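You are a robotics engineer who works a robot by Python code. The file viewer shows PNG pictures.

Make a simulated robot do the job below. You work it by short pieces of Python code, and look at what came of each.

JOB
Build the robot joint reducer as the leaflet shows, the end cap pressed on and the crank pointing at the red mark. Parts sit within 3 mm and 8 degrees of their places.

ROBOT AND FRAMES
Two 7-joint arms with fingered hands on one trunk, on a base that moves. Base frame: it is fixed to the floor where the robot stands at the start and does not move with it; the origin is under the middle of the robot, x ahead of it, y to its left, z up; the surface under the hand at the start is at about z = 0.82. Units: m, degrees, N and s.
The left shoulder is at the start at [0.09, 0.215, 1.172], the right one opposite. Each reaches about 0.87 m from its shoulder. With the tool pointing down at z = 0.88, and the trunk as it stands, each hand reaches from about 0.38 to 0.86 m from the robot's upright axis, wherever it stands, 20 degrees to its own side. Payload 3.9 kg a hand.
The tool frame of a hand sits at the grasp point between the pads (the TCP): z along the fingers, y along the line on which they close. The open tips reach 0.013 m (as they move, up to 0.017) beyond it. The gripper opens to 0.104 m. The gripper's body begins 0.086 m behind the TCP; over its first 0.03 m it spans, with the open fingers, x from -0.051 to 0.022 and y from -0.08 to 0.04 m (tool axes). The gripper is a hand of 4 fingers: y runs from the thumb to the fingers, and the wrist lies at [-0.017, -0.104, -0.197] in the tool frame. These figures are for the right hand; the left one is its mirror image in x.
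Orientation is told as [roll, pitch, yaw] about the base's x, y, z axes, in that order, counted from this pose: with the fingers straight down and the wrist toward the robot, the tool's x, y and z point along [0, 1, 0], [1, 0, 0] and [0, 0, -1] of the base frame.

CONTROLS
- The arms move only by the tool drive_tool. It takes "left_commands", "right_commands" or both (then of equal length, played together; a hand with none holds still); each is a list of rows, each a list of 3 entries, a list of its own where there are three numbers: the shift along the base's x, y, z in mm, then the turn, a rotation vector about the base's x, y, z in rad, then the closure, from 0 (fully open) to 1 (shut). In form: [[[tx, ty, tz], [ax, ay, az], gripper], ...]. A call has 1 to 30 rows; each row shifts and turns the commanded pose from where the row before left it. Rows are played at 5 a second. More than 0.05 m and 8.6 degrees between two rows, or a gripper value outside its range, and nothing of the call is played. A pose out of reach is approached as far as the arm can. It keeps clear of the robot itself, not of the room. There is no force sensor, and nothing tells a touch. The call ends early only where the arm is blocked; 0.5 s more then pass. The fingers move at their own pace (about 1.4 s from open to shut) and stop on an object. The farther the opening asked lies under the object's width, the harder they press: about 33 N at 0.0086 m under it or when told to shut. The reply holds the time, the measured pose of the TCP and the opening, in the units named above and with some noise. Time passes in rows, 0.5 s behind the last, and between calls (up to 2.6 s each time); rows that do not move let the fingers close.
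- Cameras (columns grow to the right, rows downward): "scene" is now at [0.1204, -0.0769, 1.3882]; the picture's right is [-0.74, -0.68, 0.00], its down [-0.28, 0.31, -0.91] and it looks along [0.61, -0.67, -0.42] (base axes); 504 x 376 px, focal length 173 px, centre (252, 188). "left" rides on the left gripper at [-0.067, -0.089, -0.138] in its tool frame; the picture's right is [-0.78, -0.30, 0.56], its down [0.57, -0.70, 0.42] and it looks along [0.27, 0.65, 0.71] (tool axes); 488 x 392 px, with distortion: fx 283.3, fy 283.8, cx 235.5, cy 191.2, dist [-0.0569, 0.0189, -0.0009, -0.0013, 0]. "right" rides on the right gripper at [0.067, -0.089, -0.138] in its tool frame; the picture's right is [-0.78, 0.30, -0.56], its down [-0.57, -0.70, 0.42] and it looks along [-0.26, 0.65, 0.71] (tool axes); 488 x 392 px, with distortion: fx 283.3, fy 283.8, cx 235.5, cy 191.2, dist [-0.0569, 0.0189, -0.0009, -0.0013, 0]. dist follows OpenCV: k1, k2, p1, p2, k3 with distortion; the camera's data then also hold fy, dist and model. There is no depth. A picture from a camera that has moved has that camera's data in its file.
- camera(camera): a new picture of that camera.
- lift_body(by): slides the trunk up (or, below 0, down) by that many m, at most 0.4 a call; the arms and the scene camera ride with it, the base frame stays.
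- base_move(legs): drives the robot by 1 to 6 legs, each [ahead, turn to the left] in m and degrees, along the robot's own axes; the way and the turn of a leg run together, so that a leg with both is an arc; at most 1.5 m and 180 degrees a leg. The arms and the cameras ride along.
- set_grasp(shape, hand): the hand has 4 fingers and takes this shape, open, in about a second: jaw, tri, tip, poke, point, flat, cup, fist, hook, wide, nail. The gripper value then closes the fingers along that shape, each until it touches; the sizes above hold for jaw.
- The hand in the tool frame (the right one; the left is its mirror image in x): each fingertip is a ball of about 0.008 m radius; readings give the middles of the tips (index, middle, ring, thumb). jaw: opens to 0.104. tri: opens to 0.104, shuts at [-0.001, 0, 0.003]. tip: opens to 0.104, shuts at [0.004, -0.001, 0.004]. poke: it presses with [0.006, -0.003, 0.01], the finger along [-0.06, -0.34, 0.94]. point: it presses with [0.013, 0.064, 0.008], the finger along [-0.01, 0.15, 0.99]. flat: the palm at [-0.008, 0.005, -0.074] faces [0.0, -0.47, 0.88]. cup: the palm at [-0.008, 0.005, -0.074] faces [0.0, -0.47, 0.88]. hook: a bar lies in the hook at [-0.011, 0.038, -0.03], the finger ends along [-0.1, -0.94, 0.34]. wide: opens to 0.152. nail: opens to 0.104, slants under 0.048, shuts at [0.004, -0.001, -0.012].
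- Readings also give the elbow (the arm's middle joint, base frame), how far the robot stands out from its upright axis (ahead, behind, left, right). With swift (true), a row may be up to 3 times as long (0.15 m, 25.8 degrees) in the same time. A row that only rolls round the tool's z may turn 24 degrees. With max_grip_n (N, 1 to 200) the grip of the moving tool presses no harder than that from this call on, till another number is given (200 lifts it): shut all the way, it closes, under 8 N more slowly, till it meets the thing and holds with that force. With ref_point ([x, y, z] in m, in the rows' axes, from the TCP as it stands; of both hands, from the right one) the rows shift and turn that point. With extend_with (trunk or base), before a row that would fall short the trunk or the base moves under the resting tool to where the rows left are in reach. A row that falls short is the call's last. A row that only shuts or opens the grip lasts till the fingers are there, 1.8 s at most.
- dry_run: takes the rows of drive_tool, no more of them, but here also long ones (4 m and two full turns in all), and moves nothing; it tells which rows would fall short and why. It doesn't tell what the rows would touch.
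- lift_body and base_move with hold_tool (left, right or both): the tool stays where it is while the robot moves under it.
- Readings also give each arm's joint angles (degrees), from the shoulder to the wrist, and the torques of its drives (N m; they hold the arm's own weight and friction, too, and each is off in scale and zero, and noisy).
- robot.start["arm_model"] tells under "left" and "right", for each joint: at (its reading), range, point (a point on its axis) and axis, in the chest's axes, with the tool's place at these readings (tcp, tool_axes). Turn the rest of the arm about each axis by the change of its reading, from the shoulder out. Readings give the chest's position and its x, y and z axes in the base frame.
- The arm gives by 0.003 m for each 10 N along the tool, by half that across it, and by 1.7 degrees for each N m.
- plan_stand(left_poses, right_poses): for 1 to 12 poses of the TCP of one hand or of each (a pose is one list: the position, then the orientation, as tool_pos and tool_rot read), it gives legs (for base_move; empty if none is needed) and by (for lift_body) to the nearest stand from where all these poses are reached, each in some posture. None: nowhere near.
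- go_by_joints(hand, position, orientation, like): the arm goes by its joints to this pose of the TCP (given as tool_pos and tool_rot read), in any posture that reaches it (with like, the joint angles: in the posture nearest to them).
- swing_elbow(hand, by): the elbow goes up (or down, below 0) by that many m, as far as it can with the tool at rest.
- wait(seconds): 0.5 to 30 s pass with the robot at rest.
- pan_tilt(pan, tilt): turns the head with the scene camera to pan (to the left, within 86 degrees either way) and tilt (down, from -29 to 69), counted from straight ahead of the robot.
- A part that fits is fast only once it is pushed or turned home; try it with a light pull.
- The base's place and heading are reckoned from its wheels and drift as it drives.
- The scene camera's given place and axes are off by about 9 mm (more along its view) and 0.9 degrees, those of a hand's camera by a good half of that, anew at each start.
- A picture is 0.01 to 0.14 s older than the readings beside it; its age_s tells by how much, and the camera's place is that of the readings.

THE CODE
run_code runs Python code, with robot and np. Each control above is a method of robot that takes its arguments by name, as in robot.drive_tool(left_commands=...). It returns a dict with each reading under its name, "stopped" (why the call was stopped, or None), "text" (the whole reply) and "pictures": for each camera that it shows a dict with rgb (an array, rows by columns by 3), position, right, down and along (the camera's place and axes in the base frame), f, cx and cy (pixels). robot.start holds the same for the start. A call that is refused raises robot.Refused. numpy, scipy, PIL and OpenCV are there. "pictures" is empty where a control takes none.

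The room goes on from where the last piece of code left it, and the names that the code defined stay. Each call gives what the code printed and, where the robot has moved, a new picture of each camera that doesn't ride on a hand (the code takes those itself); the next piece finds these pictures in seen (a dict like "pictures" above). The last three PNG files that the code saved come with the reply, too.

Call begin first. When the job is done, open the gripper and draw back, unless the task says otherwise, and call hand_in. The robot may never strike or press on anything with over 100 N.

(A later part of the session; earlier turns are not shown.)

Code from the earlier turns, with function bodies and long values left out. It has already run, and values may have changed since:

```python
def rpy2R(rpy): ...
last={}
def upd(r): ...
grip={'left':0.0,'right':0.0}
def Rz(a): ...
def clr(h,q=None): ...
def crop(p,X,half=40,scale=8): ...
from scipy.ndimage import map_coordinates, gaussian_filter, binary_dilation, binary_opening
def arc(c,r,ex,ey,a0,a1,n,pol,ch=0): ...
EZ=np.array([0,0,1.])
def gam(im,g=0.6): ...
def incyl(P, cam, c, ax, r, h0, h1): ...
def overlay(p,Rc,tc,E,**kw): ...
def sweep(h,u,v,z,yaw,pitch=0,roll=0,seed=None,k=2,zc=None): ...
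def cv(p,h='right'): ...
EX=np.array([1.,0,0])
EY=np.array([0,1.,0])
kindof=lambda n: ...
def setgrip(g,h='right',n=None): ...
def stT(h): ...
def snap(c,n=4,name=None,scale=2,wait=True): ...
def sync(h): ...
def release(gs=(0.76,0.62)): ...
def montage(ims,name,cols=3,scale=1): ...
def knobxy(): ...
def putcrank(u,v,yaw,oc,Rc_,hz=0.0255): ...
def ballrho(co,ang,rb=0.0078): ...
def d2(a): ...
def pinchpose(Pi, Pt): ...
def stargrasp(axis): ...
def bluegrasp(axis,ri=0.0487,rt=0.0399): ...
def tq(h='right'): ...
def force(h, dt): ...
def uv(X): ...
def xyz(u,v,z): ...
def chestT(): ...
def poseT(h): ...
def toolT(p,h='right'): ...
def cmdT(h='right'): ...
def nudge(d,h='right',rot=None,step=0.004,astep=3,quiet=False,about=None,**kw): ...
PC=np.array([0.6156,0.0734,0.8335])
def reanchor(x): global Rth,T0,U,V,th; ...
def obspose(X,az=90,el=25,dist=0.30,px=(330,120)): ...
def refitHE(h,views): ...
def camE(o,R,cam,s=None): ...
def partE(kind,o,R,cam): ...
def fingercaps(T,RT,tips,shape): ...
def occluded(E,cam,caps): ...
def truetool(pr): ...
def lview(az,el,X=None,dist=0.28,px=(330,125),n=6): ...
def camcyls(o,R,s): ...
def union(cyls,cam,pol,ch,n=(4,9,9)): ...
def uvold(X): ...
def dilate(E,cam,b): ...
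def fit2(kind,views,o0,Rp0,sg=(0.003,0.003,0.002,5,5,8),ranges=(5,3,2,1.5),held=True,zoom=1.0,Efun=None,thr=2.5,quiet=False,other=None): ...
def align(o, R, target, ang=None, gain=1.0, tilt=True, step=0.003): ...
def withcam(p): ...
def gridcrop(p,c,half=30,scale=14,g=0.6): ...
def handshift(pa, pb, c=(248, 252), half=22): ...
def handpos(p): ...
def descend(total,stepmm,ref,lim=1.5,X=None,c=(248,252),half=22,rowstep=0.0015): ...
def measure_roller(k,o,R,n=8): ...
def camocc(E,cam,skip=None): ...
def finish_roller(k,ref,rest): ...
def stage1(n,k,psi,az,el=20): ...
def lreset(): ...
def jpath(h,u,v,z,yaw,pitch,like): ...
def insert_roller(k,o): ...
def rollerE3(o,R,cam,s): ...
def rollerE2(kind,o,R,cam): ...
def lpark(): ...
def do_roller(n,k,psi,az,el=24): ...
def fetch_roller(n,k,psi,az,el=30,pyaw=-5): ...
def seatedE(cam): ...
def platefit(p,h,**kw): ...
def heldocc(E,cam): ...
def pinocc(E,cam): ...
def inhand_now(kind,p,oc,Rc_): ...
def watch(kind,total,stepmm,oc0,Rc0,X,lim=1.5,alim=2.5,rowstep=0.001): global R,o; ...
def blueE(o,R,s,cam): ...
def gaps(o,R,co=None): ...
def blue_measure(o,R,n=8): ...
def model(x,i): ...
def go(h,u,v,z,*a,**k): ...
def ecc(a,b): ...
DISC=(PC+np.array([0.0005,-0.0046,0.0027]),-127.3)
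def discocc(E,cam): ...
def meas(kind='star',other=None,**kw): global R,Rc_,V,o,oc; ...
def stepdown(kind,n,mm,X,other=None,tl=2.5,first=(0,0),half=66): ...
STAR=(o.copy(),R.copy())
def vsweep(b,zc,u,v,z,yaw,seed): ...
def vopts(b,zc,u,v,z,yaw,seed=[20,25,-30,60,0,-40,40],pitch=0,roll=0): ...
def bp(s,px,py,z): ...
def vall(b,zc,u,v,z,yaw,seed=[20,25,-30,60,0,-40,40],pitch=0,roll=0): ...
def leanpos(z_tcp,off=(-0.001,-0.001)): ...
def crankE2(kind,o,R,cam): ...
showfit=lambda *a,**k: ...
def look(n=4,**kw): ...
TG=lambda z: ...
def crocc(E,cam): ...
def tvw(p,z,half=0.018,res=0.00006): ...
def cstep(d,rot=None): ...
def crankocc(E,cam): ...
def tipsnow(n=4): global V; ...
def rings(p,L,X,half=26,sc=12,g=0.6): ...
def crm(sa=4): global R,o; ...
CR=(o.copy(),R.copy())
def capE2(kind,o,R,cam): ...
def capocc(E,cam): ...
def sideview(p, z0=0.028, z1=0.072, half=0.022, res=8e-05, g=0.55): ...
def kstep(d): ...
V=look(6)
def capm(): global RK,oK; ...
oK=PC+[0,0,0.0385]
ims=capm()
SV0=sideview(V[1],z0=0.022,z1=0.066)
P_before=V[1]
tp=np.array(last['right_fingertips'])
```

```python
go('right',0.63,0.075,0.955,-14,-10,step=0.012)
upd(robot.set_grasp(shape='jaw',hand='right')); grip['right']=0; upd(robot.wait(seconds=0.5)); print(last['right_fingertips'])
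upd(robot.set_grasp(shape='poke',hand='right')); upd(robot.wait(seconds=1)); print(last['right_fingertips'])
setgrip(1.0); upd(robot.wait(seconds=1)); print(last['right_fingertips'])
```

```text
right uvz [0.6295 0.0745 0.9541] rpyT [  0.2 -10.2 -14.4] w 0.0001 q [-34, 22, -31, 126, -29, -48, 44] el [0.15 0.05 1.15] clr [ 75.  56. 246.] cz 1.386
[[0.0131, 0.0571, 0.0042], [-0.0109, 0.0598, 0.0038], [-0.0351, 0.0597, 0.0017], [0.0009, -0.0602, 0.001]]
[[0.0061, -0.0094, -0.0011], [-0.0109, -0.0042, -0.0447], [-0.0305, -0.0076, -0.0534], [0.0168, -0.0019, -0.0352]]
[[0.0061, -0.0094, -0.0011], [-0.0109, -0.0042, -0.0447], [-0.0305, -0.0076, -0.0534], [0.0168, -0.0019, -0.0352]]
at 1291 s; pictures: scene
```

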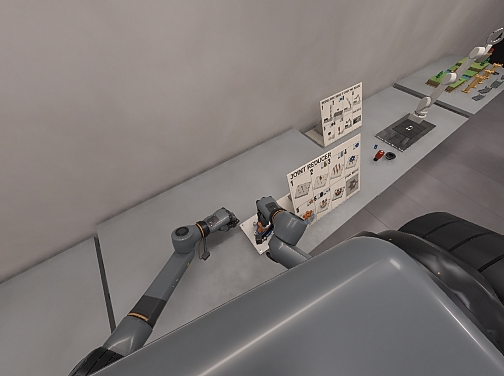

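```python
tp=np.array(last['right_fingertips']); PIT=-18; RTp=rpy2R([0,PIT,-14]); tipP=np.array([0.006,-0.0045,0.0085])
tgt=PC+np.array([-0.002,-0.001,0.0526+0.009])-RTp@tipP
go('right',tgt[0],tgt[1],tgt[2]+0.015,-14,PIT,step=0.01,quiet=True); go('right',*tgt,-14,PIT,step=0.005)
W=tipsnow(); T,RT=truetool(V[0]); print('press point',(T+RT@tipP-PC)*1000)
montage([sideview(V[1],z0=0.025,z1=0.095,half=0.03,res=0.0001),gam(crop(cv(V[0]),PC+[0,0,0.055],70,5)[0],0.6)],'m.png')
```

```text
right uvz [0.6144 0.0654 0.9047] rpyT [ -0.  -18.1 -14.2] w 0.0002 q [-42, 13, -25, 114, -49, -23, 55] el [0.13 0.1  1.16] clr [ 69.  52. 192.] cz 1.386
  index [-7.3  2.8 68. ] middle [-19.6 -11.6 111.2] thumb [ -7.8  14.  102.8]
press point [ 0.0501  0.7905 60.4051]
at 1295 s; pictures: scene, m.png
```

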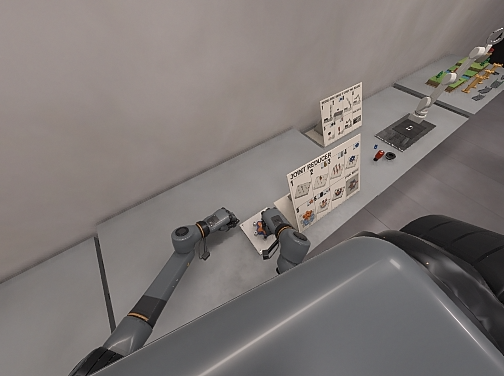

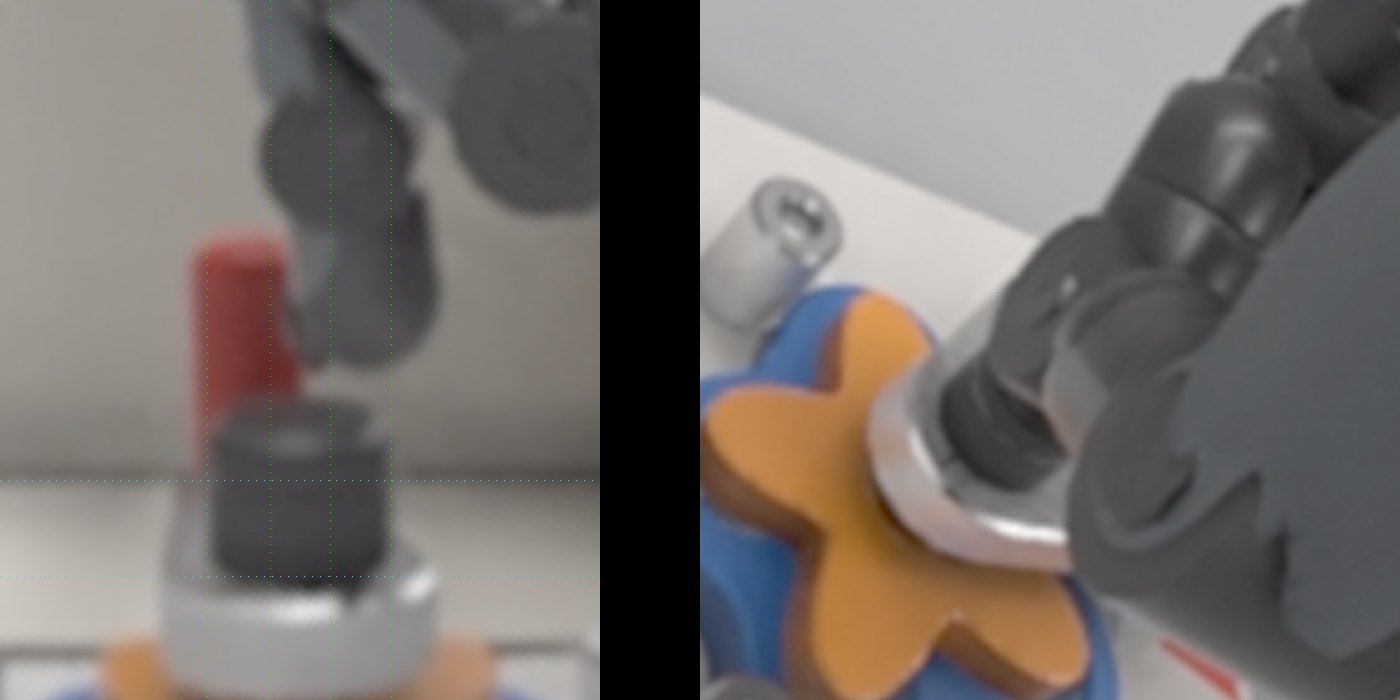

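```python
nudge([0.0045,-0.002,-0.003],step=0.002,quiet=True); W=tipsnow(); t0=tq()
SVK=lambda p:sideview(p,z0=0.028,z1=0.072,half=0.018,res=0.0001)
A=[SVK(V[1])]
for i in range(5):
    nudge([0,0,-0.002],step=0.001,quiet=True); W=tipsnow(); F=force('right',tq()-t0); print('   F',F.round(1),'tip in tool',last['right_fingertips'][0]); A.append(SVK(V[1]))
    if F[2]>28: break
montage(A,'m.png')
```

```text
index [-2.6  0.8 65.8] middle [-14.9 -13.7 108.9] thumb [ -3.2  11.9 100.6]
  index [-2.1 -0.8 63. ] middle [-15.6 -14.4 106.7] thumb [-3.8 11.2 98.4]
   F [-1.8  0.   1.9] tip in tool [0.0056, -0.0083, -0.0001]
  index [16.4 -3.8 59.4] middle [-14.9 -14.  103.8] thumb [-7.1  3.4 98.6]
   F [-4.   0.5  2.4] tip in tool [0.0066, 0.0088, 0.006]
  index [10.3 -1.7 60.6] middle [-13.8 -14.  104.1] thumb [ -6.9   2.7 100.1]
   F [ 3.6 -0.6  4.4] tip in tool [0.0069, 0.0017, 0.0029]
  index [10.6 -2.3 59.7] middle [-12.9 -14.6 103.3] thumb [-6.   2.1 99.4]
   F [4.6 0.2 5.5] tip in tool [0.0068, 0.001, 0.0029]
  index [11.  -0.5 57.7] middle [-11.  -14.2 102.2] thumb [-4.1  2.5 98.3]
   F [ 5.2 -1.1 10.3] tip in tool [0.0076, -0.0011, 0.0032]
at 1304 s; pictures: scene, m.png
```

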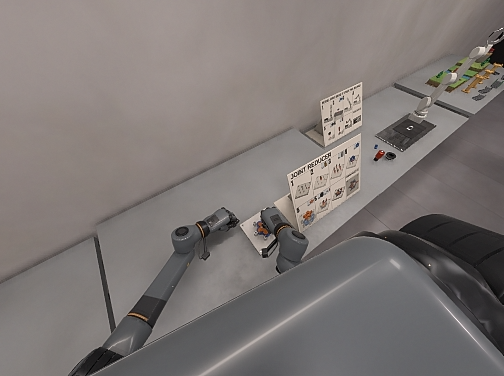

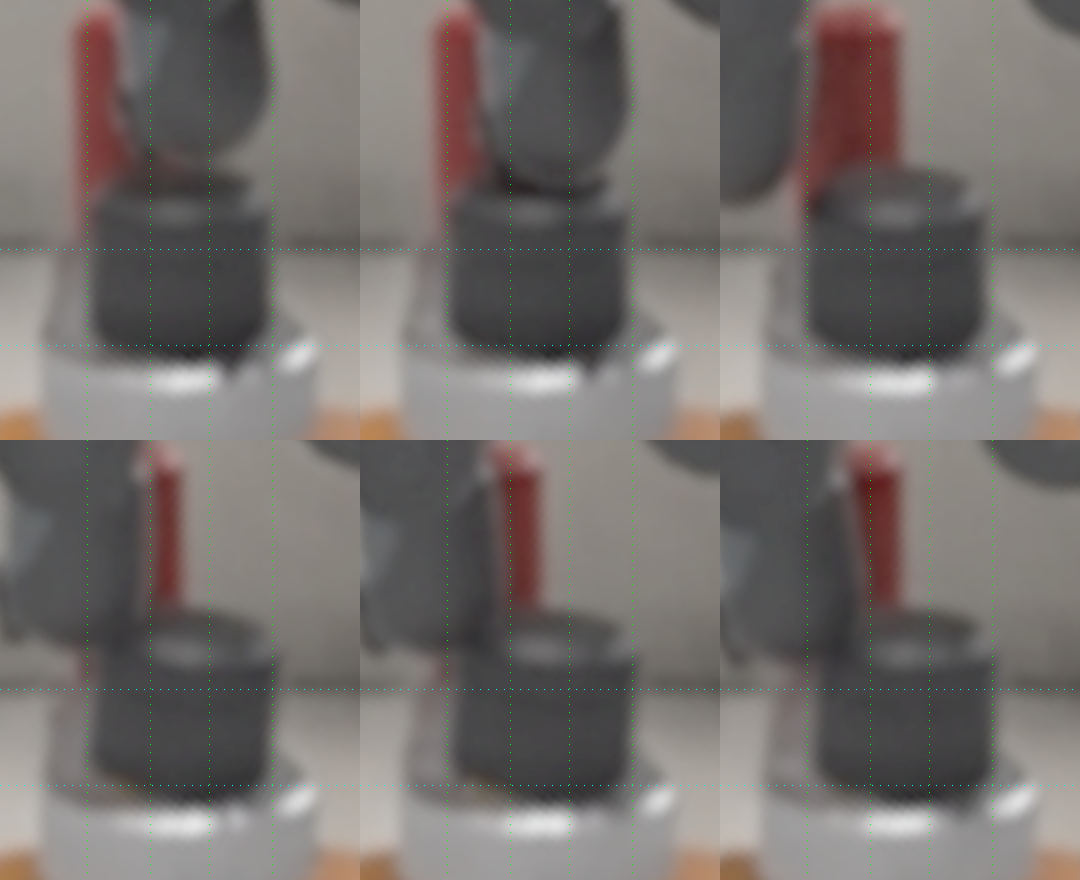

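```python
nudge([0.004,0,0.008],step=0.002,quiet=True); nudge([0,0,0.014],step=0.004,quiet=True); upd(robot.wait(seconds=1)); print(last['right_fingertips'],grip)
W=tipsnow(); montage([sideview(V[1],z0=0.025,z1=0.105,half=0.04,res=0.00012),gam(crop(cv(V[1],'left'),PC+[0,0,0.085],100,4)[0],0.6)],'m.png')
```

```text
[[0.0062, -0.0006, 0.0025], [-0.0109, -0.0042, -0.0447], [-0.0305, -0.0076, -0.0534], [0.0075, -0.0034, -0.0403]] {'left': 0.0, 'right': 1.0}
  index [10.5 -1.6 75.9] middle [-11.  -13.9 119.7] thumb [ -4.4   3.5 115.8]
at 1308 s; pictures: scene, m.png
```

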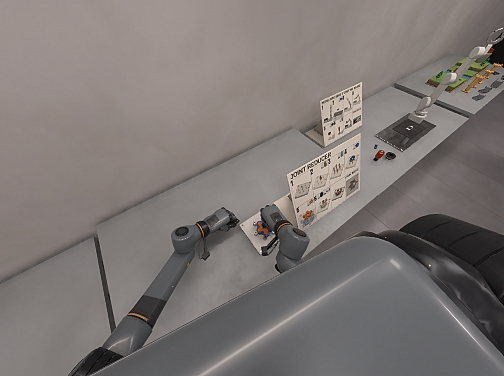

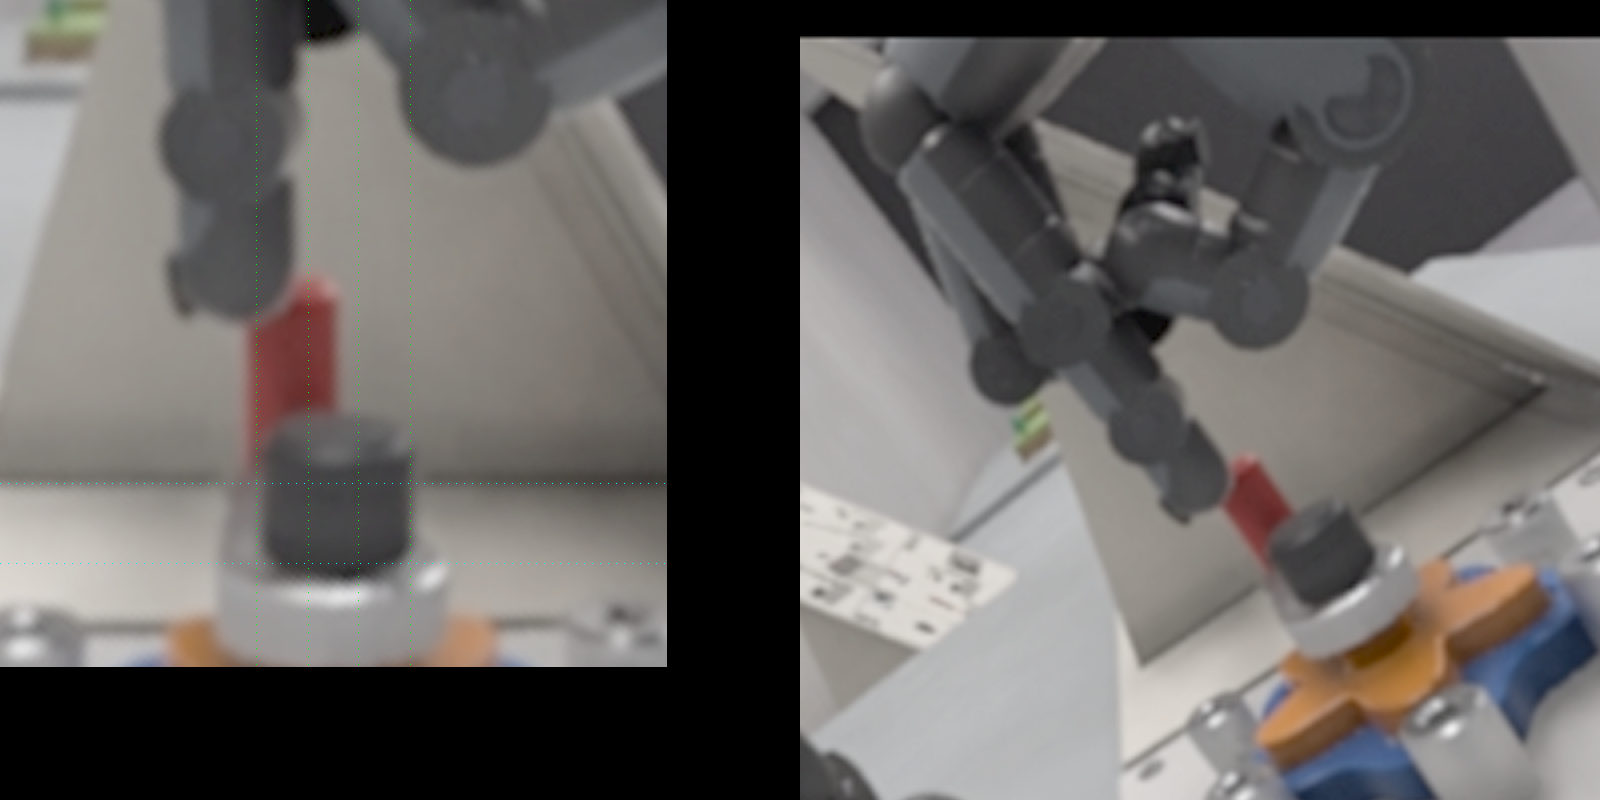

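```python
nudge([-0.0122,0.0012,-0.004],step=0.003,quiet=True); nudge([0,0,-0.006],step=0.002,quiet=True); W=tipsnow()
nudge(np.array([-1.5-W[0][0],-0.3-W[0][1],0])/1000,step=0.002,quiet=True); W=tipsnow(); t0=tq()
A=[SVK(V[1])]
for i in range(5):
    nudge([0,0,-0.002],step=0.001,quiet=True); W=tipsnow(); F=force('right',tq()-t0); print('   F',F.round(1),'tip in tool',last['right_fingertips'][0]); A.append(SVK(V[1]))
    if F[2]>25 or np.hypot(W[0][0]+1.5,W[0][1])>4: break
montage(A,'m.png')
```

```text
index [-1.9 -0.2 66.4] middle [-23.4 -12.3 110.2] thumb [-16.8   5.  106.3]
  index [-1.9 -0.2 66.4] middle [-23.5 -12.4 110.2] thumb [-16.9   4.9 106.3]
  index [-1.1 -0.6 64.3] middle [-22.6 -12.8 108.1] thumb [-16.    4.6 104.2]
   F [-2.8  1.2  2. ] tip in tool [0.0062, -0.0006, 0.0025]
  index [-1.3 -1.  62.8] middle [-22.9 -13.2 106.6] thumb [-15.7   3.7 102.2]
   F [-0.9  1.   2.7] tip in tool [0.0062, -0.0006, 0.0025]
  index [-0.4 -0.8 61.5] middle [-22.9 -13.1 105.6] thumb [-16.9   3.6 100.5]
   F [-3.2  0.9  8.4] tip in tool [0.0065, 0.0, 0.0031]
  index [-1.5  0.  61.1] middle [-22.7 -12.9 105.1] thumb [-17.5   3.6 100.5]
   F [-4.   0.7 12.6] tip in tool [0.0067, -0.0014, 0.0026]
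  index [-1.8 -0.1 61.5] middle [-23.1 -13.1 105.4] thumb [-17.9   3.4 100.8]
   F [-2.1  1.7 13.5] tip in tool [0.0067, -0.0014, 0.0026]
at 1320 s; pictures: scene, m.png
```

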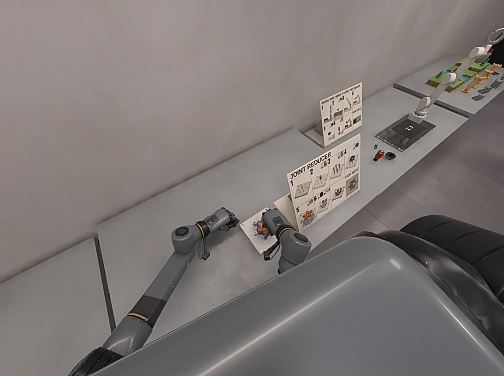

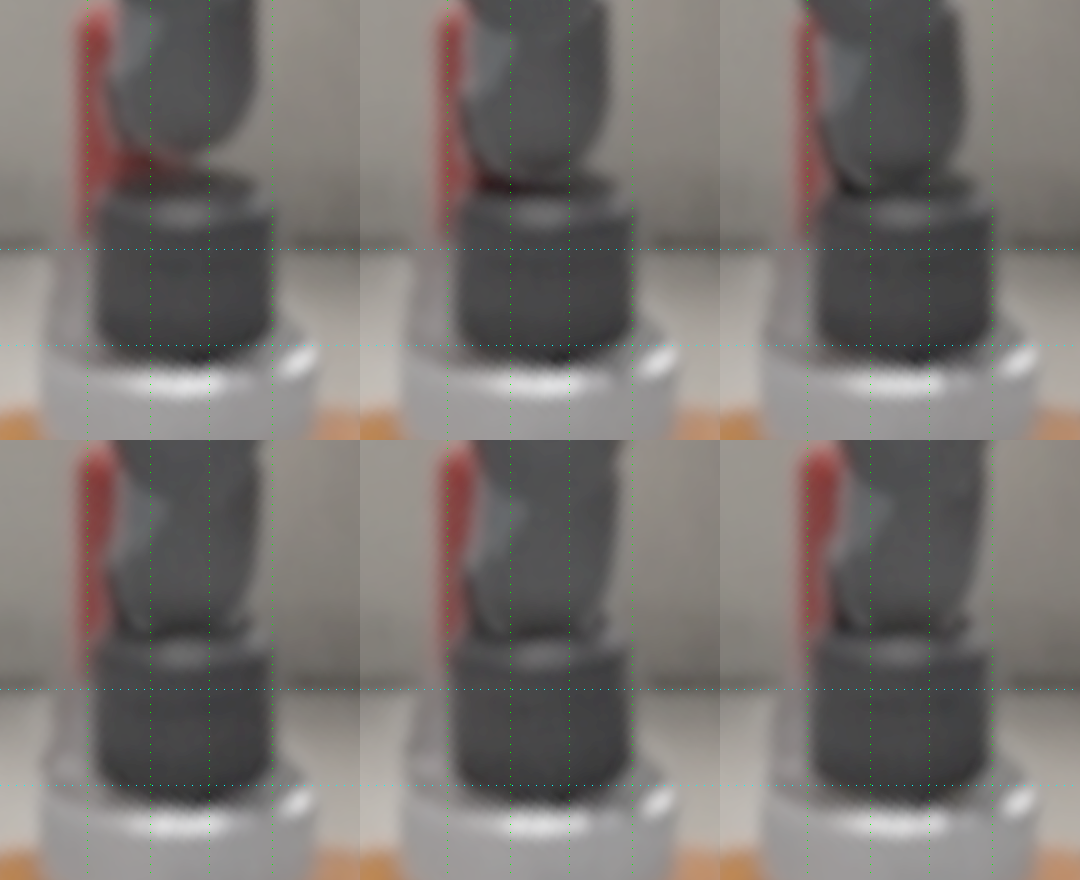

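```python
def capz(p):
    s=SVK(p).astype(float).mean(2)[:,160:200].mean(1); s=gaussian_filter(s,2); seg_=s[195:260]; return round(72-0.1*(195+seg_.argmax()),2)
print('highlight z',capz(V[1])); z00=capz(V[1]); A=[SVK(V[1])]
for i in range(5):
    nudge([0,0,-0.002],step=0.001,quiet=True); W=tipsnow(); F=force('right',tq()-t0); zc=capz(V[1]); print('   F',F.round(1),'tip in tool',last['right_fingertips'][0],'cap',zc,'cmd-meas',((cmdT()[0]-poseT('right')[0])*1000).round(1)); A.append(SVK(V[1]))
    if F[2]>35 or np.hypot(W[0][0]+1.5,W[0][1])>4 or z00-zc>1.2: break
montage(A,'m.png')
```

```text
highlight z 50.8
OFF by [1.2764 0.7132 7.524 ] 0.9251882115333231
  index [-0.1 -0.2 61.9] middle [-23.  -12.9 106.1] thumb [-15.8   3.6 102.4]
   F [-3.9 -1.5 20.8] tip in tool [0.0068, -0.0003, 0.0034] cap 50.7 cmd-meas [-0.8 -1.3 -7.5]
OFF by [0.7193 1.164  8.9248] 1.0741196701015499
  index [-0.2 -0.2 61.8] middle [-23.2 -13.  105.9] thumb [-16.    3.6 102.3]
   F [-5.2 -2.2 24.9] tip in tool [0.0068, -0.0003, 0.0034] cap 50.7 cmd-meas [-0.2 -1.4 -8.7]
OFF by [ 0.9037  0.5789 10.0218] 1.182430745514971
  index [-0.3  0.1 60.9] middle [-23. -13. 105.] thumb [-16.9   4.6 101.3]
   F [-5.8 -1.8 27.9] tip in tool [0.007, -0.0007, 0.0032] cap 50.7 cmd-meas [ -1.1  -0.8 -10.7]
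OFF by [ 0.64   -0.102  11.8534] 1.2516258476673476
  index [-0.7  0.2 61.3] middle [-23.6 -13.  105.4] thumb [-17.4   4.5 101.7]
   F [-7.1 -2.4 32. ] tip in tool [0.0071, -0.0007, 0.0033] cap 50.7 cmd-meas [ -0.4  -0.7 -12.7]
OFF by [-0.3019  0.9362 13.8301] 1.5117583371994254
  index [-1.   0.3 61.3] middle [-24.  -13.  105.3] thumb [-17.8   4.6 101.7]
   F [-6.4 -2.7 34.5] tip in tool [0.0071, -0.0007, 0.0033] cap 50.6 cmd-meas [  0.2  -0.4 -14.4]
at 1327 s; pictures: scene, m.png
```

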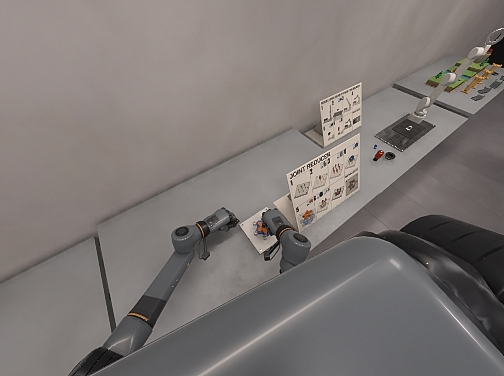

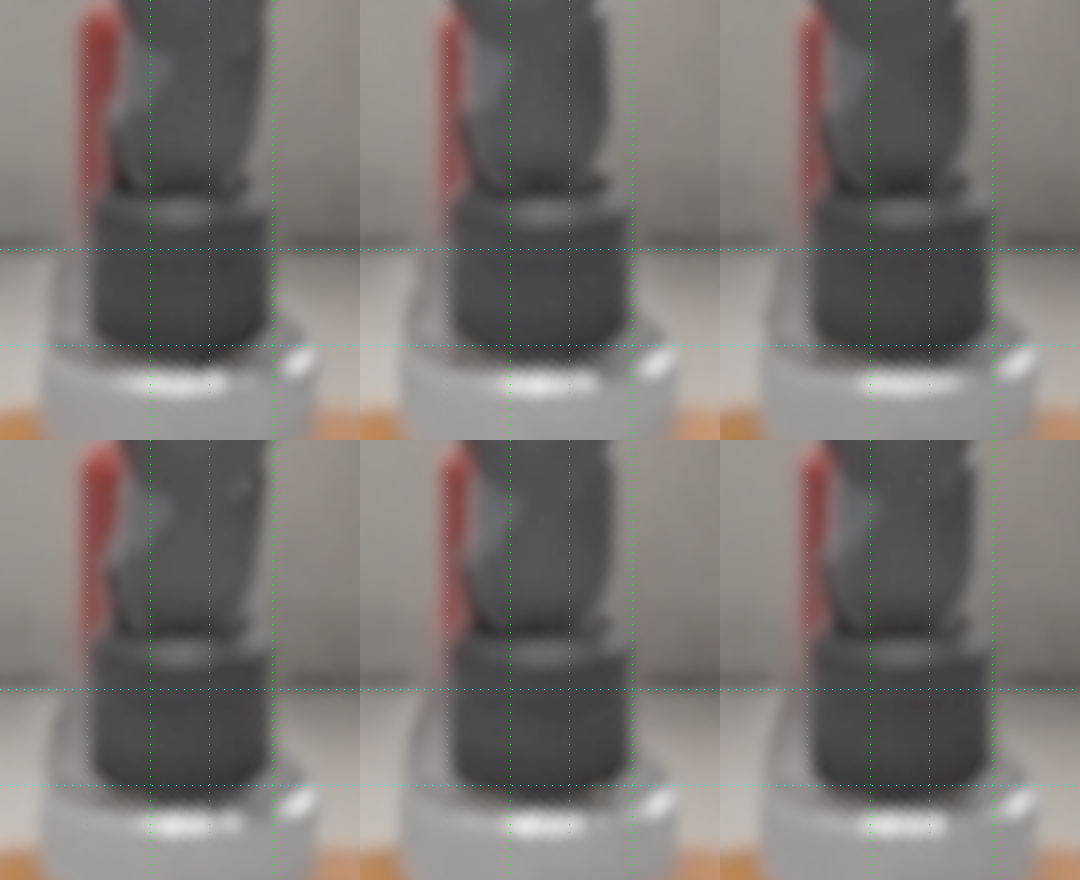

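```python
nudge([0,0,0.015],step=0.003,quiet=True); nudge([0,0,0.015],step=0.005,quiet=True)
V=look(10); print(capz(V[1]),capz(P_before))
montage([sideview(P_before,z0=0.022,z1=0.066,g=0.5),sideview(V[1],z0=0.022,z1=0.066,g=0.5),sideview(pl0,z0=0.022,z1=0.066,g=0.5) if 'pl0' in globals() else SV0],'m.png')
import glob,os
print(sorted([(f,os.path.getsize(f)) for f in glob.glob('*.png')])); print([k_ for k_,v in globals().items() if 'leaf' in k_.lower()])
```

```text
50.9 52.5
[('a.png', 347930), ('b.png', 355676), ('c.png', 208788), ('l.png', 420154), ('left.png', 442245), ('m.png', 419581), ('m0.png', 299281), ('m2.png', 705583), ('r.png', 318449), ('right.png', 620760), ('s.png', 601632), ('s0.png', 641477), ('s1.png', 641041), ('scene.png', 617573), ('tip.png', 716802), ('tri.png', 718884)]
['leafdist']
at 1330 s; pictures: scene, m.png
```

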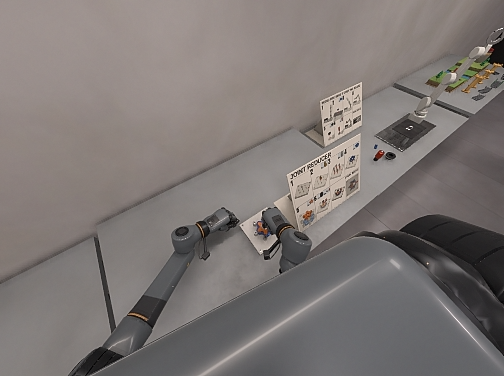

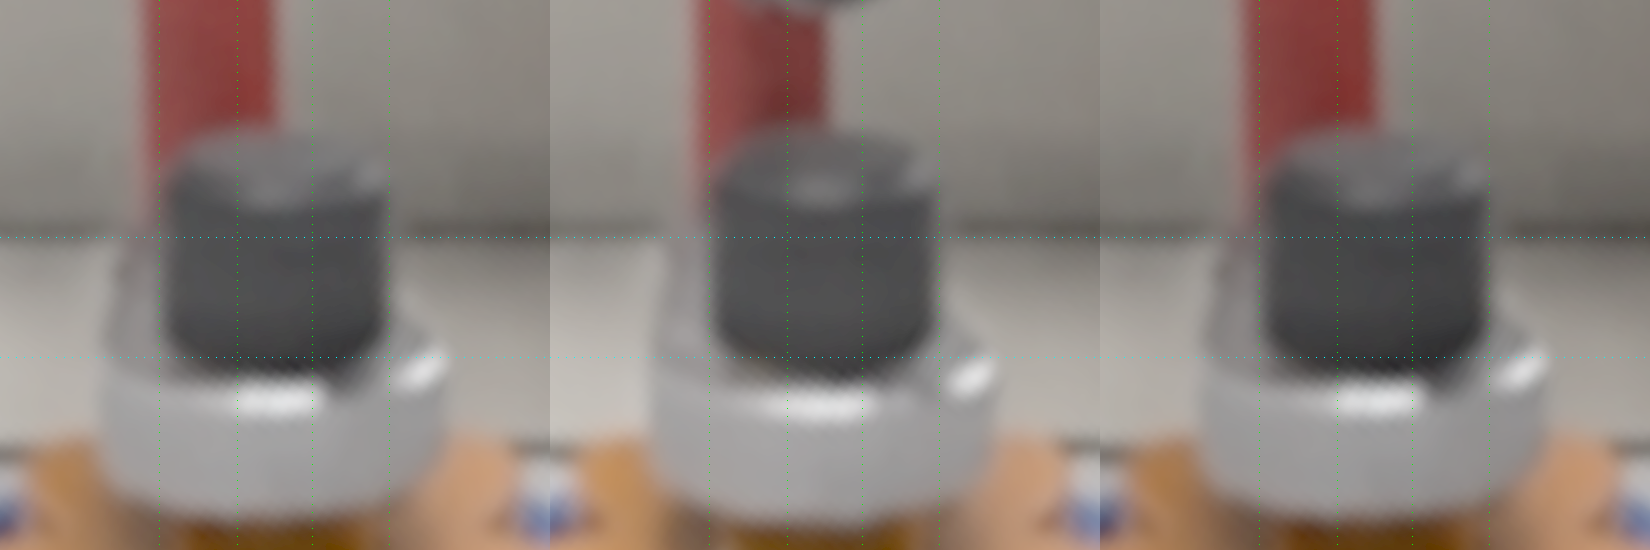

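```python
go('right',0.62,0.072,0.945,-14,0,step=0.012); sync('right')
upd(robot.set_grasp(shape='jaw',hand='right')); upd(robot.set_grasp(shape='tri',hand='right')); grip['right']=0; setgrip(0.0); setgrip(0.66); upd(robot.wait(seconds=0.5)); print(last['right_fingertips'])
RTp=rpy2R([0,0,-14]); G=np.array([-0.0017,-0.0004,0.0]); tgt=PC+np.array([0,-0.0003,0.0532])-RTp@G
go('right',tgt[0]-0.0015,tgt[1],0.91,-14,step=0.01,quiet=True); p=snap('right'); h_=handpos(p); print(h_,(tgt-PC)*1000)
nudge(np.r_[tgt[:2]-PC[:2]-h_[:2]/1000,0],quiet=True); nudge([0,0,tgt[2]-PC[2]-h_[2]/1000],step=0.005,quiet=True)
V=look(); T,RT=truetool(V[0]); print((T-PC)*1000); A=[SVK(V[1])]
assert np.linalg.norm(T-tgt)<0.0025
nudge((tgt-T)*0.8,quiet=True)
setgrip(0.76); setgrip(1.0,n=3); upd(robot.wait(seconds=1.0)); V=look(); print(last['right_gripper_width'],handpos(V[0])); A.append(SVK(V[1])); t0=tq()
for i in range(2):
    nudge([0,0,0.0015],step=0.001,quiet=True); V=look(); print(last['right_gripper_width'],handpos(V[0]),force('right',tq()-t0).round(1)); A.append(SVK(V[1]))
montage(A,'m.png')
```

```text
right uvz [0.6196 0.0734 0.9424] rpyT [  0.2   0.1 -14.4] w 0.0002 q [-28, 27, -32, 128, -17, -61, 43] el [0.17 0.01 1.15] clr [ 71.  66. 248.] cz 1.386
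[[0.0084, 0.0254, 0.0044], [-0.011, 0.0245, 0.0039], [-0.0306, -0.006, -0.0529], [0.0002, -0.0263, 0.0022]]
[ 1.3  0.9 77.7] [ 0.7994  1.2527 53.2   ]
[ 1.6355  1.138  52.9413]
0.0114 [ 0.8  1.4 53.1]
0.0114 [ 1.1  1.5 53.5] [-1.4 -0.3 -0.5]
0.0112 [ 1.4  1.4 54.2] [-3.9  0.2 -1.7]
at 1347 s; pictures: scene, m.png
```

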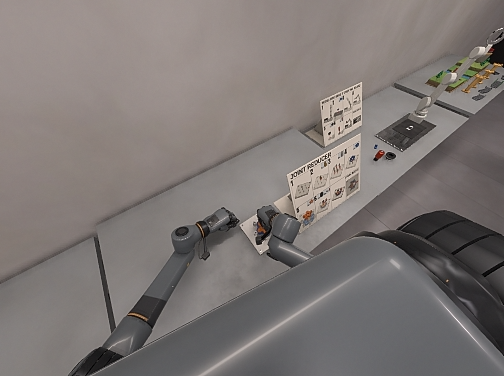

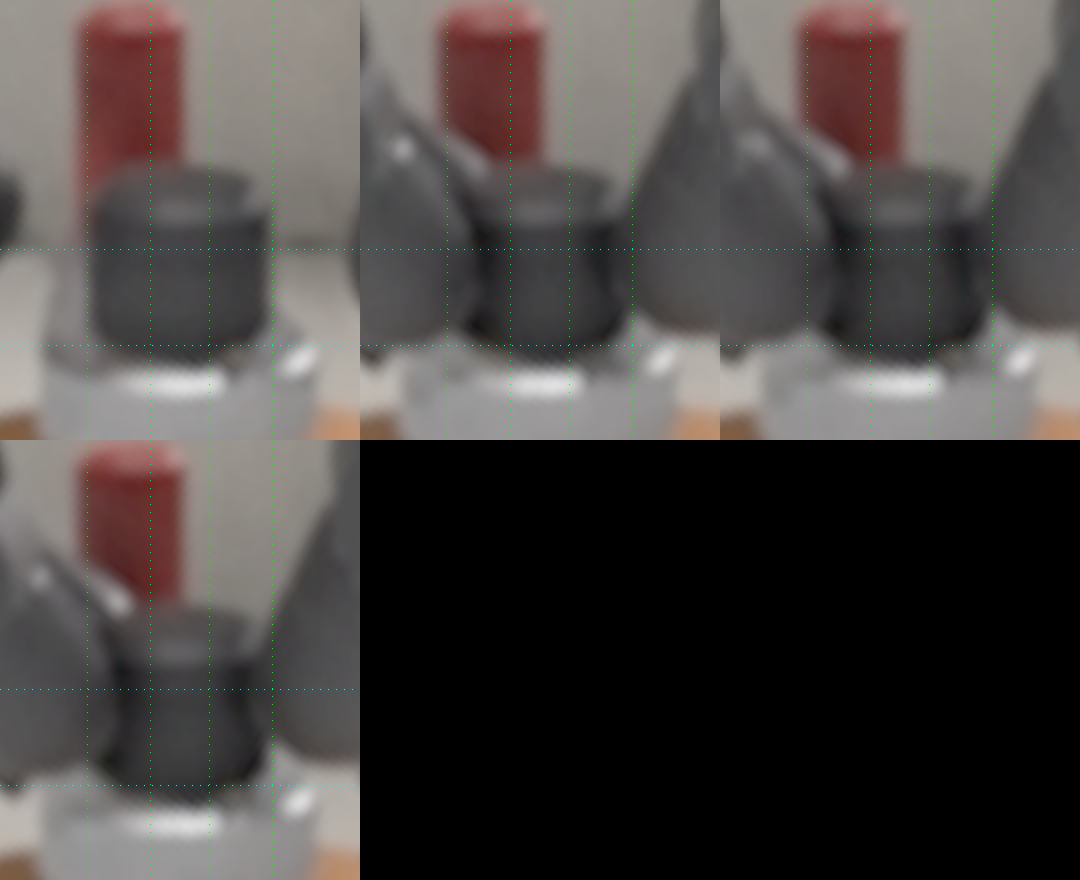

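```python
A=A[-1:]
for i in range(3):
    nudge([0,0,0.0015],step=0.001,quiet=True); V=look(); print(last['right_gripper_width'],handpos(V[0]),force('right',tq()-t0).round(1),capz(V[1])); A.append(SVK(V[1]))
    if handpos(V[0])[2]>56.5: break
montage(A,'m.png')
```

```text
0.0117 [ 1.2  1.5 55.7] [-1.5 -1.2 -2.6] 50.9
0.0119 [ 1.   1.5 56.9] [-0.7 -1.3 -4. ] 50.9
at 1349 s; pictures: scene, m.png
```

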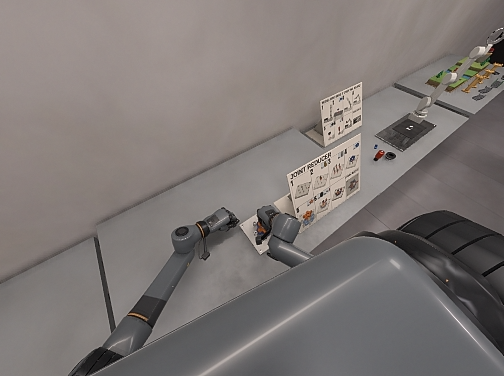

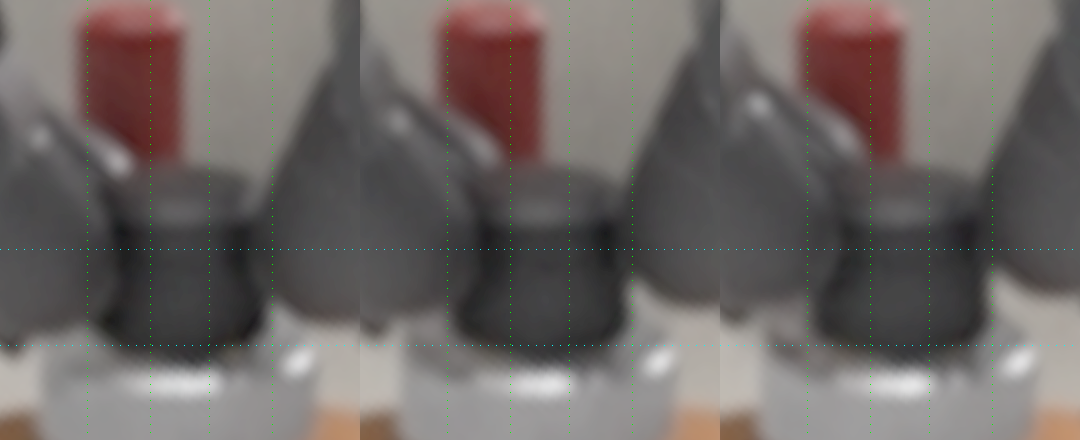

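```python
release((0.76,0.62)); nudge([0,0,0.012],step=0.004,quiet=True); nudge([0,0,0.02],step=0.007,quiet=True); sync('right')
go('right',0.625,0.065,0.935,-12,step=0.01,quiet=True)
upd(robot.set_grasp(shape='tip',hand='right')); grip['right']=0; setgrip(0.0,n=8); setgrip(0.62); upd(robot.wait(seconds=0.5)); tp=np.array(last['right_fingertips']); print(tp)
pl=lview(92,24,X=PC+[0,-0.005,0.04],dist=0.26)
def crocc(E,cam): return incyl(E[:,:3],cam,PC,EZ,0.0108,0.0365,0.054)
YP=-10; RTp=rpy2R([0,0,YP]); tgt=PC+np.array([0.029,-0.045,0.050])-RTp@tp[0]
go('right',tgt[0]-0.002,tgt[1]+0.002,0.915,YP,step=0.01); o,R=CR; W=tipsnow(); ims=crm()
nudge(np.array([28-W[0][0],-45-W[0][1],0])/1000,quiet=True); nudge([0,0,(50-W[0][2])/1000],step=0.006,quiet=True); stT('right')
W=tipsnow(); ims=crm(); montage(ims,'m.png')
```

```text
[[ 0.0087  0.0267  0.0035]
 [-0.0107 -0.0033 -0.0451]
 [-0.03   -0.0077 -0.0542]
 [ 0.0005 -0.0284  0.0022]]
right uvz [0.6152 0.0262 0.915 ] rpyT [ -0.3  -0.  -10. ] w 0.0403 q [-29, 35, -27, 124, -7, -51, 40] el [ 0.17 -0.03  1.16] clr [ 29. 114. 245.] cz 1.386
  index [ 30.7 -43.   77.5] middle [ -1.8 -56.8 126.4] thumb [-25.  -41.6  79.3]
  crank rel plate mm [ 0.92 -1.64 28.7 ] tilt [ 0.6 -1.6] ang -85.7 n [76, 63] mad 0.22 sd [0.29 0.27 0.37 0.31 0.34 0.16] nuis [-0.  -0.   0.   0.2  0.  -0.1  2.   0.1]
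right uvz [0.6112 0.0236 0.8877] rpyT [ -0.4   0.1 -10.1] w 0.0403 q [-29, 33, -27, 119, -9, -47, 40] el [ 0.17 -0.02  1.16] clr [ 30. 123. 218.] cz 1.386
  index [ 27.5 -45.2  50.1] middle [ -5.  -59.1  99. ] thumb [-28.2 -43.8  51.8]
  crank rel plate mm [ 0.9  -1.73 28.55] tilt [ 0.5 -1.5] ang -85.7 n [76, 63] mad 0.25 sd [0.3  0.28 0.35 0.27 0.32 0.15] nuis [ 0.  -0.  -0.1  0.1  0.1  0.   1.9  0.1]
at 1364 s; pictures: scene, m.png
```

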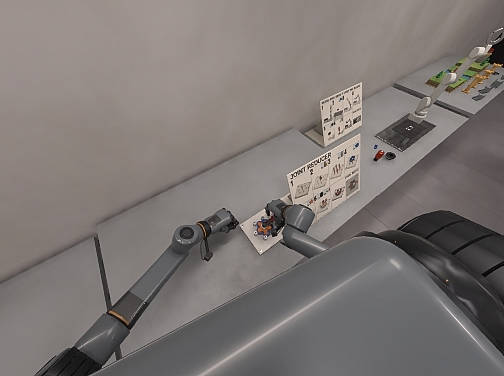

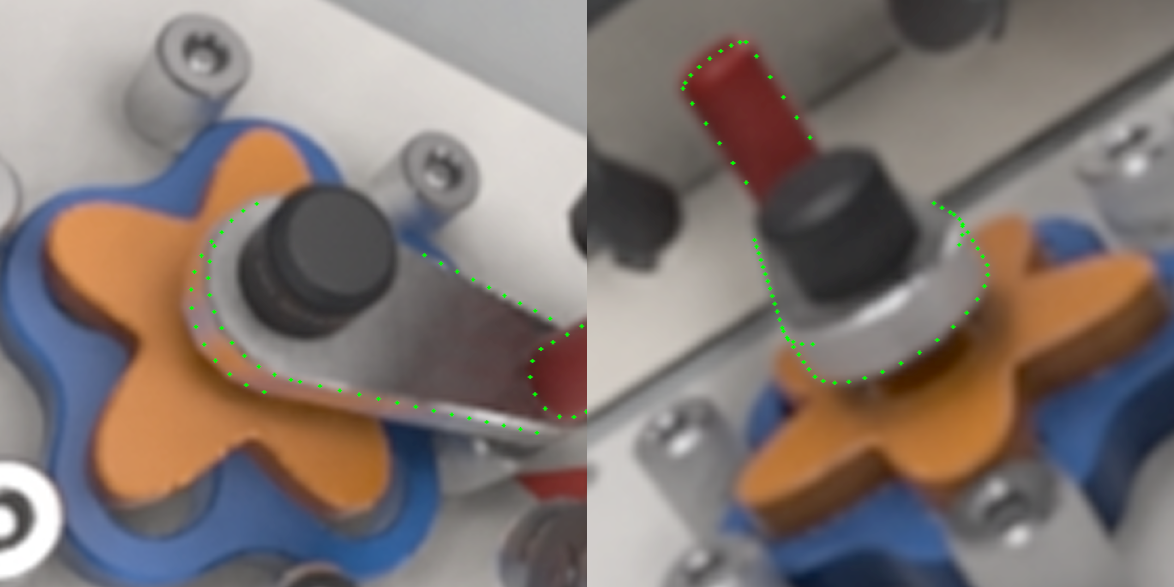

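```python
t0=tq()
nudge([-0.014,0,0],step=0.002,quiet=True); W=tipsnow(); R=Rz(-3)@R; ims=crm(); print(force('right',tq()-t0).round(1),clr('right'))
a=np.degrees(np.arctan2(R[1,0],R[0,0])); d=np.radians(a+93)*0.0453
nudge([-min(d,0.005),0,0],step=0.001,quiet=True); W=tipsnow(); R=Rz(-3)@R; ims=crm(); print(force('right',tq()-t0).round(1),clr('right'))
for dd in (0.003,0.003,0.004):
    nudge([dd,0,0],step=0.001,quiet=True); W=tipsnow(); ims=crm()
upd(robot.wait(seconds=4)); W=tipsnow(); ims=crm(); montage(ims,'m.png')
```

```text
index [ 13.3 -44.7  50.7] middle [-19.2 -58.6  99.5] thumb [-42.4 -43.3  52.4]
  crank rel plate mm [ 0.94 -1.22 29.16] tilt [ 0.4 -0.2] ang -91.6 n [72, 60] mad 0.28 sd [0.3  0.27 0.34 0.27 0.28 0.18] nuis [-0.1  0.   0.2 -0.1 -0.1 -0.2  2.  -0. ]
[ 0.8  0.1 -1.2] [ 26. 122. 218.]
  index [ 12.1 -44.9  50.6] middle [-20.4 -58.8  99.5] thumb [-43.6 -43.5  52.3]
  crank rel plate mm [ 0.96 -1.19 29.08] tilt [0.7 0.2] ang -92.9 n [70, 63] mad 0.35 sd [0.3  0.27 0.35 0.27 0.3  0.2 ] nuis [-0.1  0.   0.1 -0.1 -0.1 -0.2  2.2 -0.1]
[ 1.1 -0.7 -0.8] [ 26. 122. 218.]
  index [ 14.8 -44.9  50.3] middle [-17.6 -58.8  99.2] thumb [-40.8 -43.5  52.1]
  crank rel plate mm [ 1.02 -1.3  29.14] tilt [ 2.7 -0.8] ang -90.8 n [69, 59] mad 0.27 sd [0.3  0.27 0.35 0.25 0.29 0.19] nuis [-0.  -0.  -0.1 -0.2  0.  -0.1  2.5  0.1]
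  index [ 18.8 -44.8  50.1] middle [-13.8 -58.7  99. ] thumb [-36.9 -43.4  51.8]
  crank rel plate mm [ 0.18 -0.74 29.69] tilt [ 2.1 -1.8] ang -87.8 n [74, 64] mad 0.21 sd [0.29 0.27 0.35 0.27 0.31 0.16] nuis [-0.1 -0.   0.5 -0.  -0.1 -0.3  0.3 -0. ]
  index [ 22.9 -45.2  50.6] middle [ -9.6 -59.1  99.5] thumb [-32.8 -43.8  52.3]
  crank rel plate mm [ 0.04 -0.65 29.84] tilt [ 2.  -1.8] ang -87.7 n [75, 63] mad 0.19 sd [0.29 0.26 0.34 0.26 0.3  0.15] nuis [-0.1 -0.   0.5 -0.  -0.1 -0.4  0.4  0. ]
  index [ 22.9 -45.2  50.6] middle [ -9.7 -59.1  99.5] thumb [-32.8 -43.8  52.3]
  crank rel plate mm [ 0.06 -0.64 29.84] tilt [ 1.9 -1.9] ang -87.7 n [74, 63] mad 0.18 sd [0.29 0.26 0.34 0.27 0.3  0.15] nuis [-0.1  0.   0.5 -0.  -0.2 -0.4  0.2 -0. ]
at 1377 s; pictures: scene, m.png
```

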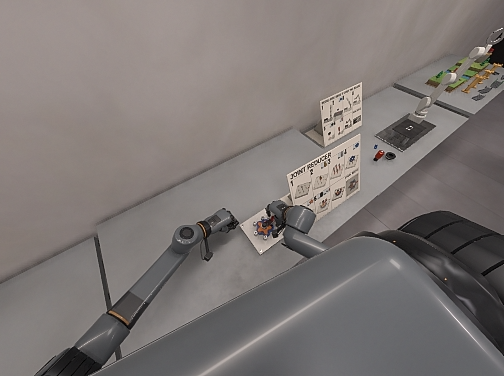

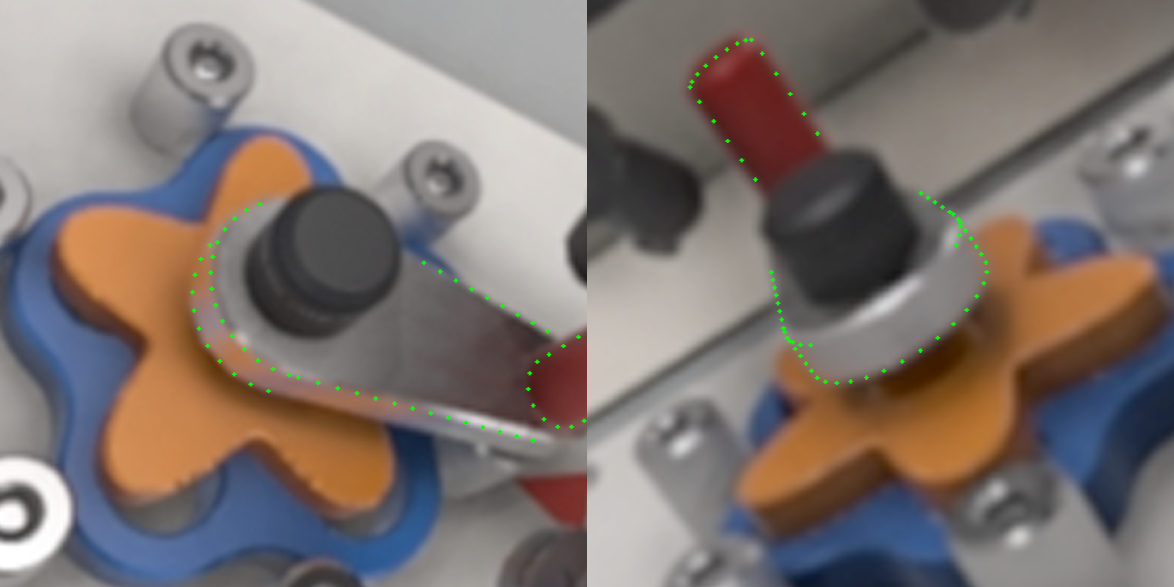

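```python
nudge([0.004,0,0.012],step=0.004,quiet=True); nudge([0,0.002,0.02],step=0.007,quiet=True)
go('right',0.65,0.06,0.945,-12,step=0.012,quiet=True); setgrip(0.0)
go('right',0.665,0.03,0.955,-12,step=0.012)
pl=lview(80,30,X=PC+[0,-0.005,0.03],dist=0.27)
V=look(8); o,R,ims=fit2('crank',V,o,R,Efun=crankE2,sg=(0.0006,0.0006,0.002,2,2,4),ranges=(4,2.5,1.5),other=crocc); CR=(o.copy(),R.copy())
def allocc(E,cam): return crankocc(E,cam)|incyl(E[:,:3],cam,PC,EZ,0.0108,0.0365,0.054)
os_,Rs_,i2=fit2('star',V,*STAR,other=allocc)
def starocc(E,cam): return allocc(E,cam)|incyl(E[:,:3],cam,PC,EZ,0.034,0.0125,0.0225)
ob,Rb,i3=fit2('blue',V,DISC[0],Rz(DISC[1]),other=starocc)
E=np.vstack([arc(PC+np.r_[0.045*d2(-90+60*k_),0.022],0.008,EX,EY,0,330,12,0) for k_ in range(6)])
montage([gam(overlay(V[0],V[0]['Rc'],V[0]['tc'],E,X=PC+[0,0,0.02],half=100,scale=4),0.8),gam(overlay(V[1],V[1]['Rc'],V[1]['tc'],E,X=PC+[0,0,0.025],half=80,scale=5),0.7)],'m.png')
```

```text
right uvz [0.665  0.0296 0.956 ] rpyT [ -0.3   0.1 -11.9] w 0.0922 q [-19, 32, -26, 125, -3, -63, 39] el [ 0.22 -0.03  1.14] clr [ 37. 107. 252.] cz 1.386
  crank rel plate mm [ 0.07 -1.24 28.94] tilt [ 1.8 -0.5] ang -87.4 n [80, 73] mad 0.29 sd [0.26 0.26 0.44 0.3  0.35 0.14] nuis [ 0.  -0.1 -0.4 -0.3  0.2  0.2  0.1 -0. ]
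  star rel plate mm [ 0.32 -0.51  4.29] tilt [0.1 0.1] ang -56.4 n [85, 105] mad 0.23 sd [0.28 0.27 0.45 0.29 0.2  0.1 ] nuis [-0.2  0.   0.5  0.3 -0.3 -0.5  0.3  0.2]
  blue rel plate mm [ 0.5  -4.78  2.58] tilt [-0.1  0.5] ang -126.7 n [36, 33] mad 0.14 sd [0.29 0.28 0.47 0.51 0.28 0.24] nuis [-0.  -0.   0.2  0.   0.  -0.2  0.2  0.2]
at 1396 s; pictures: scene, m.png
```

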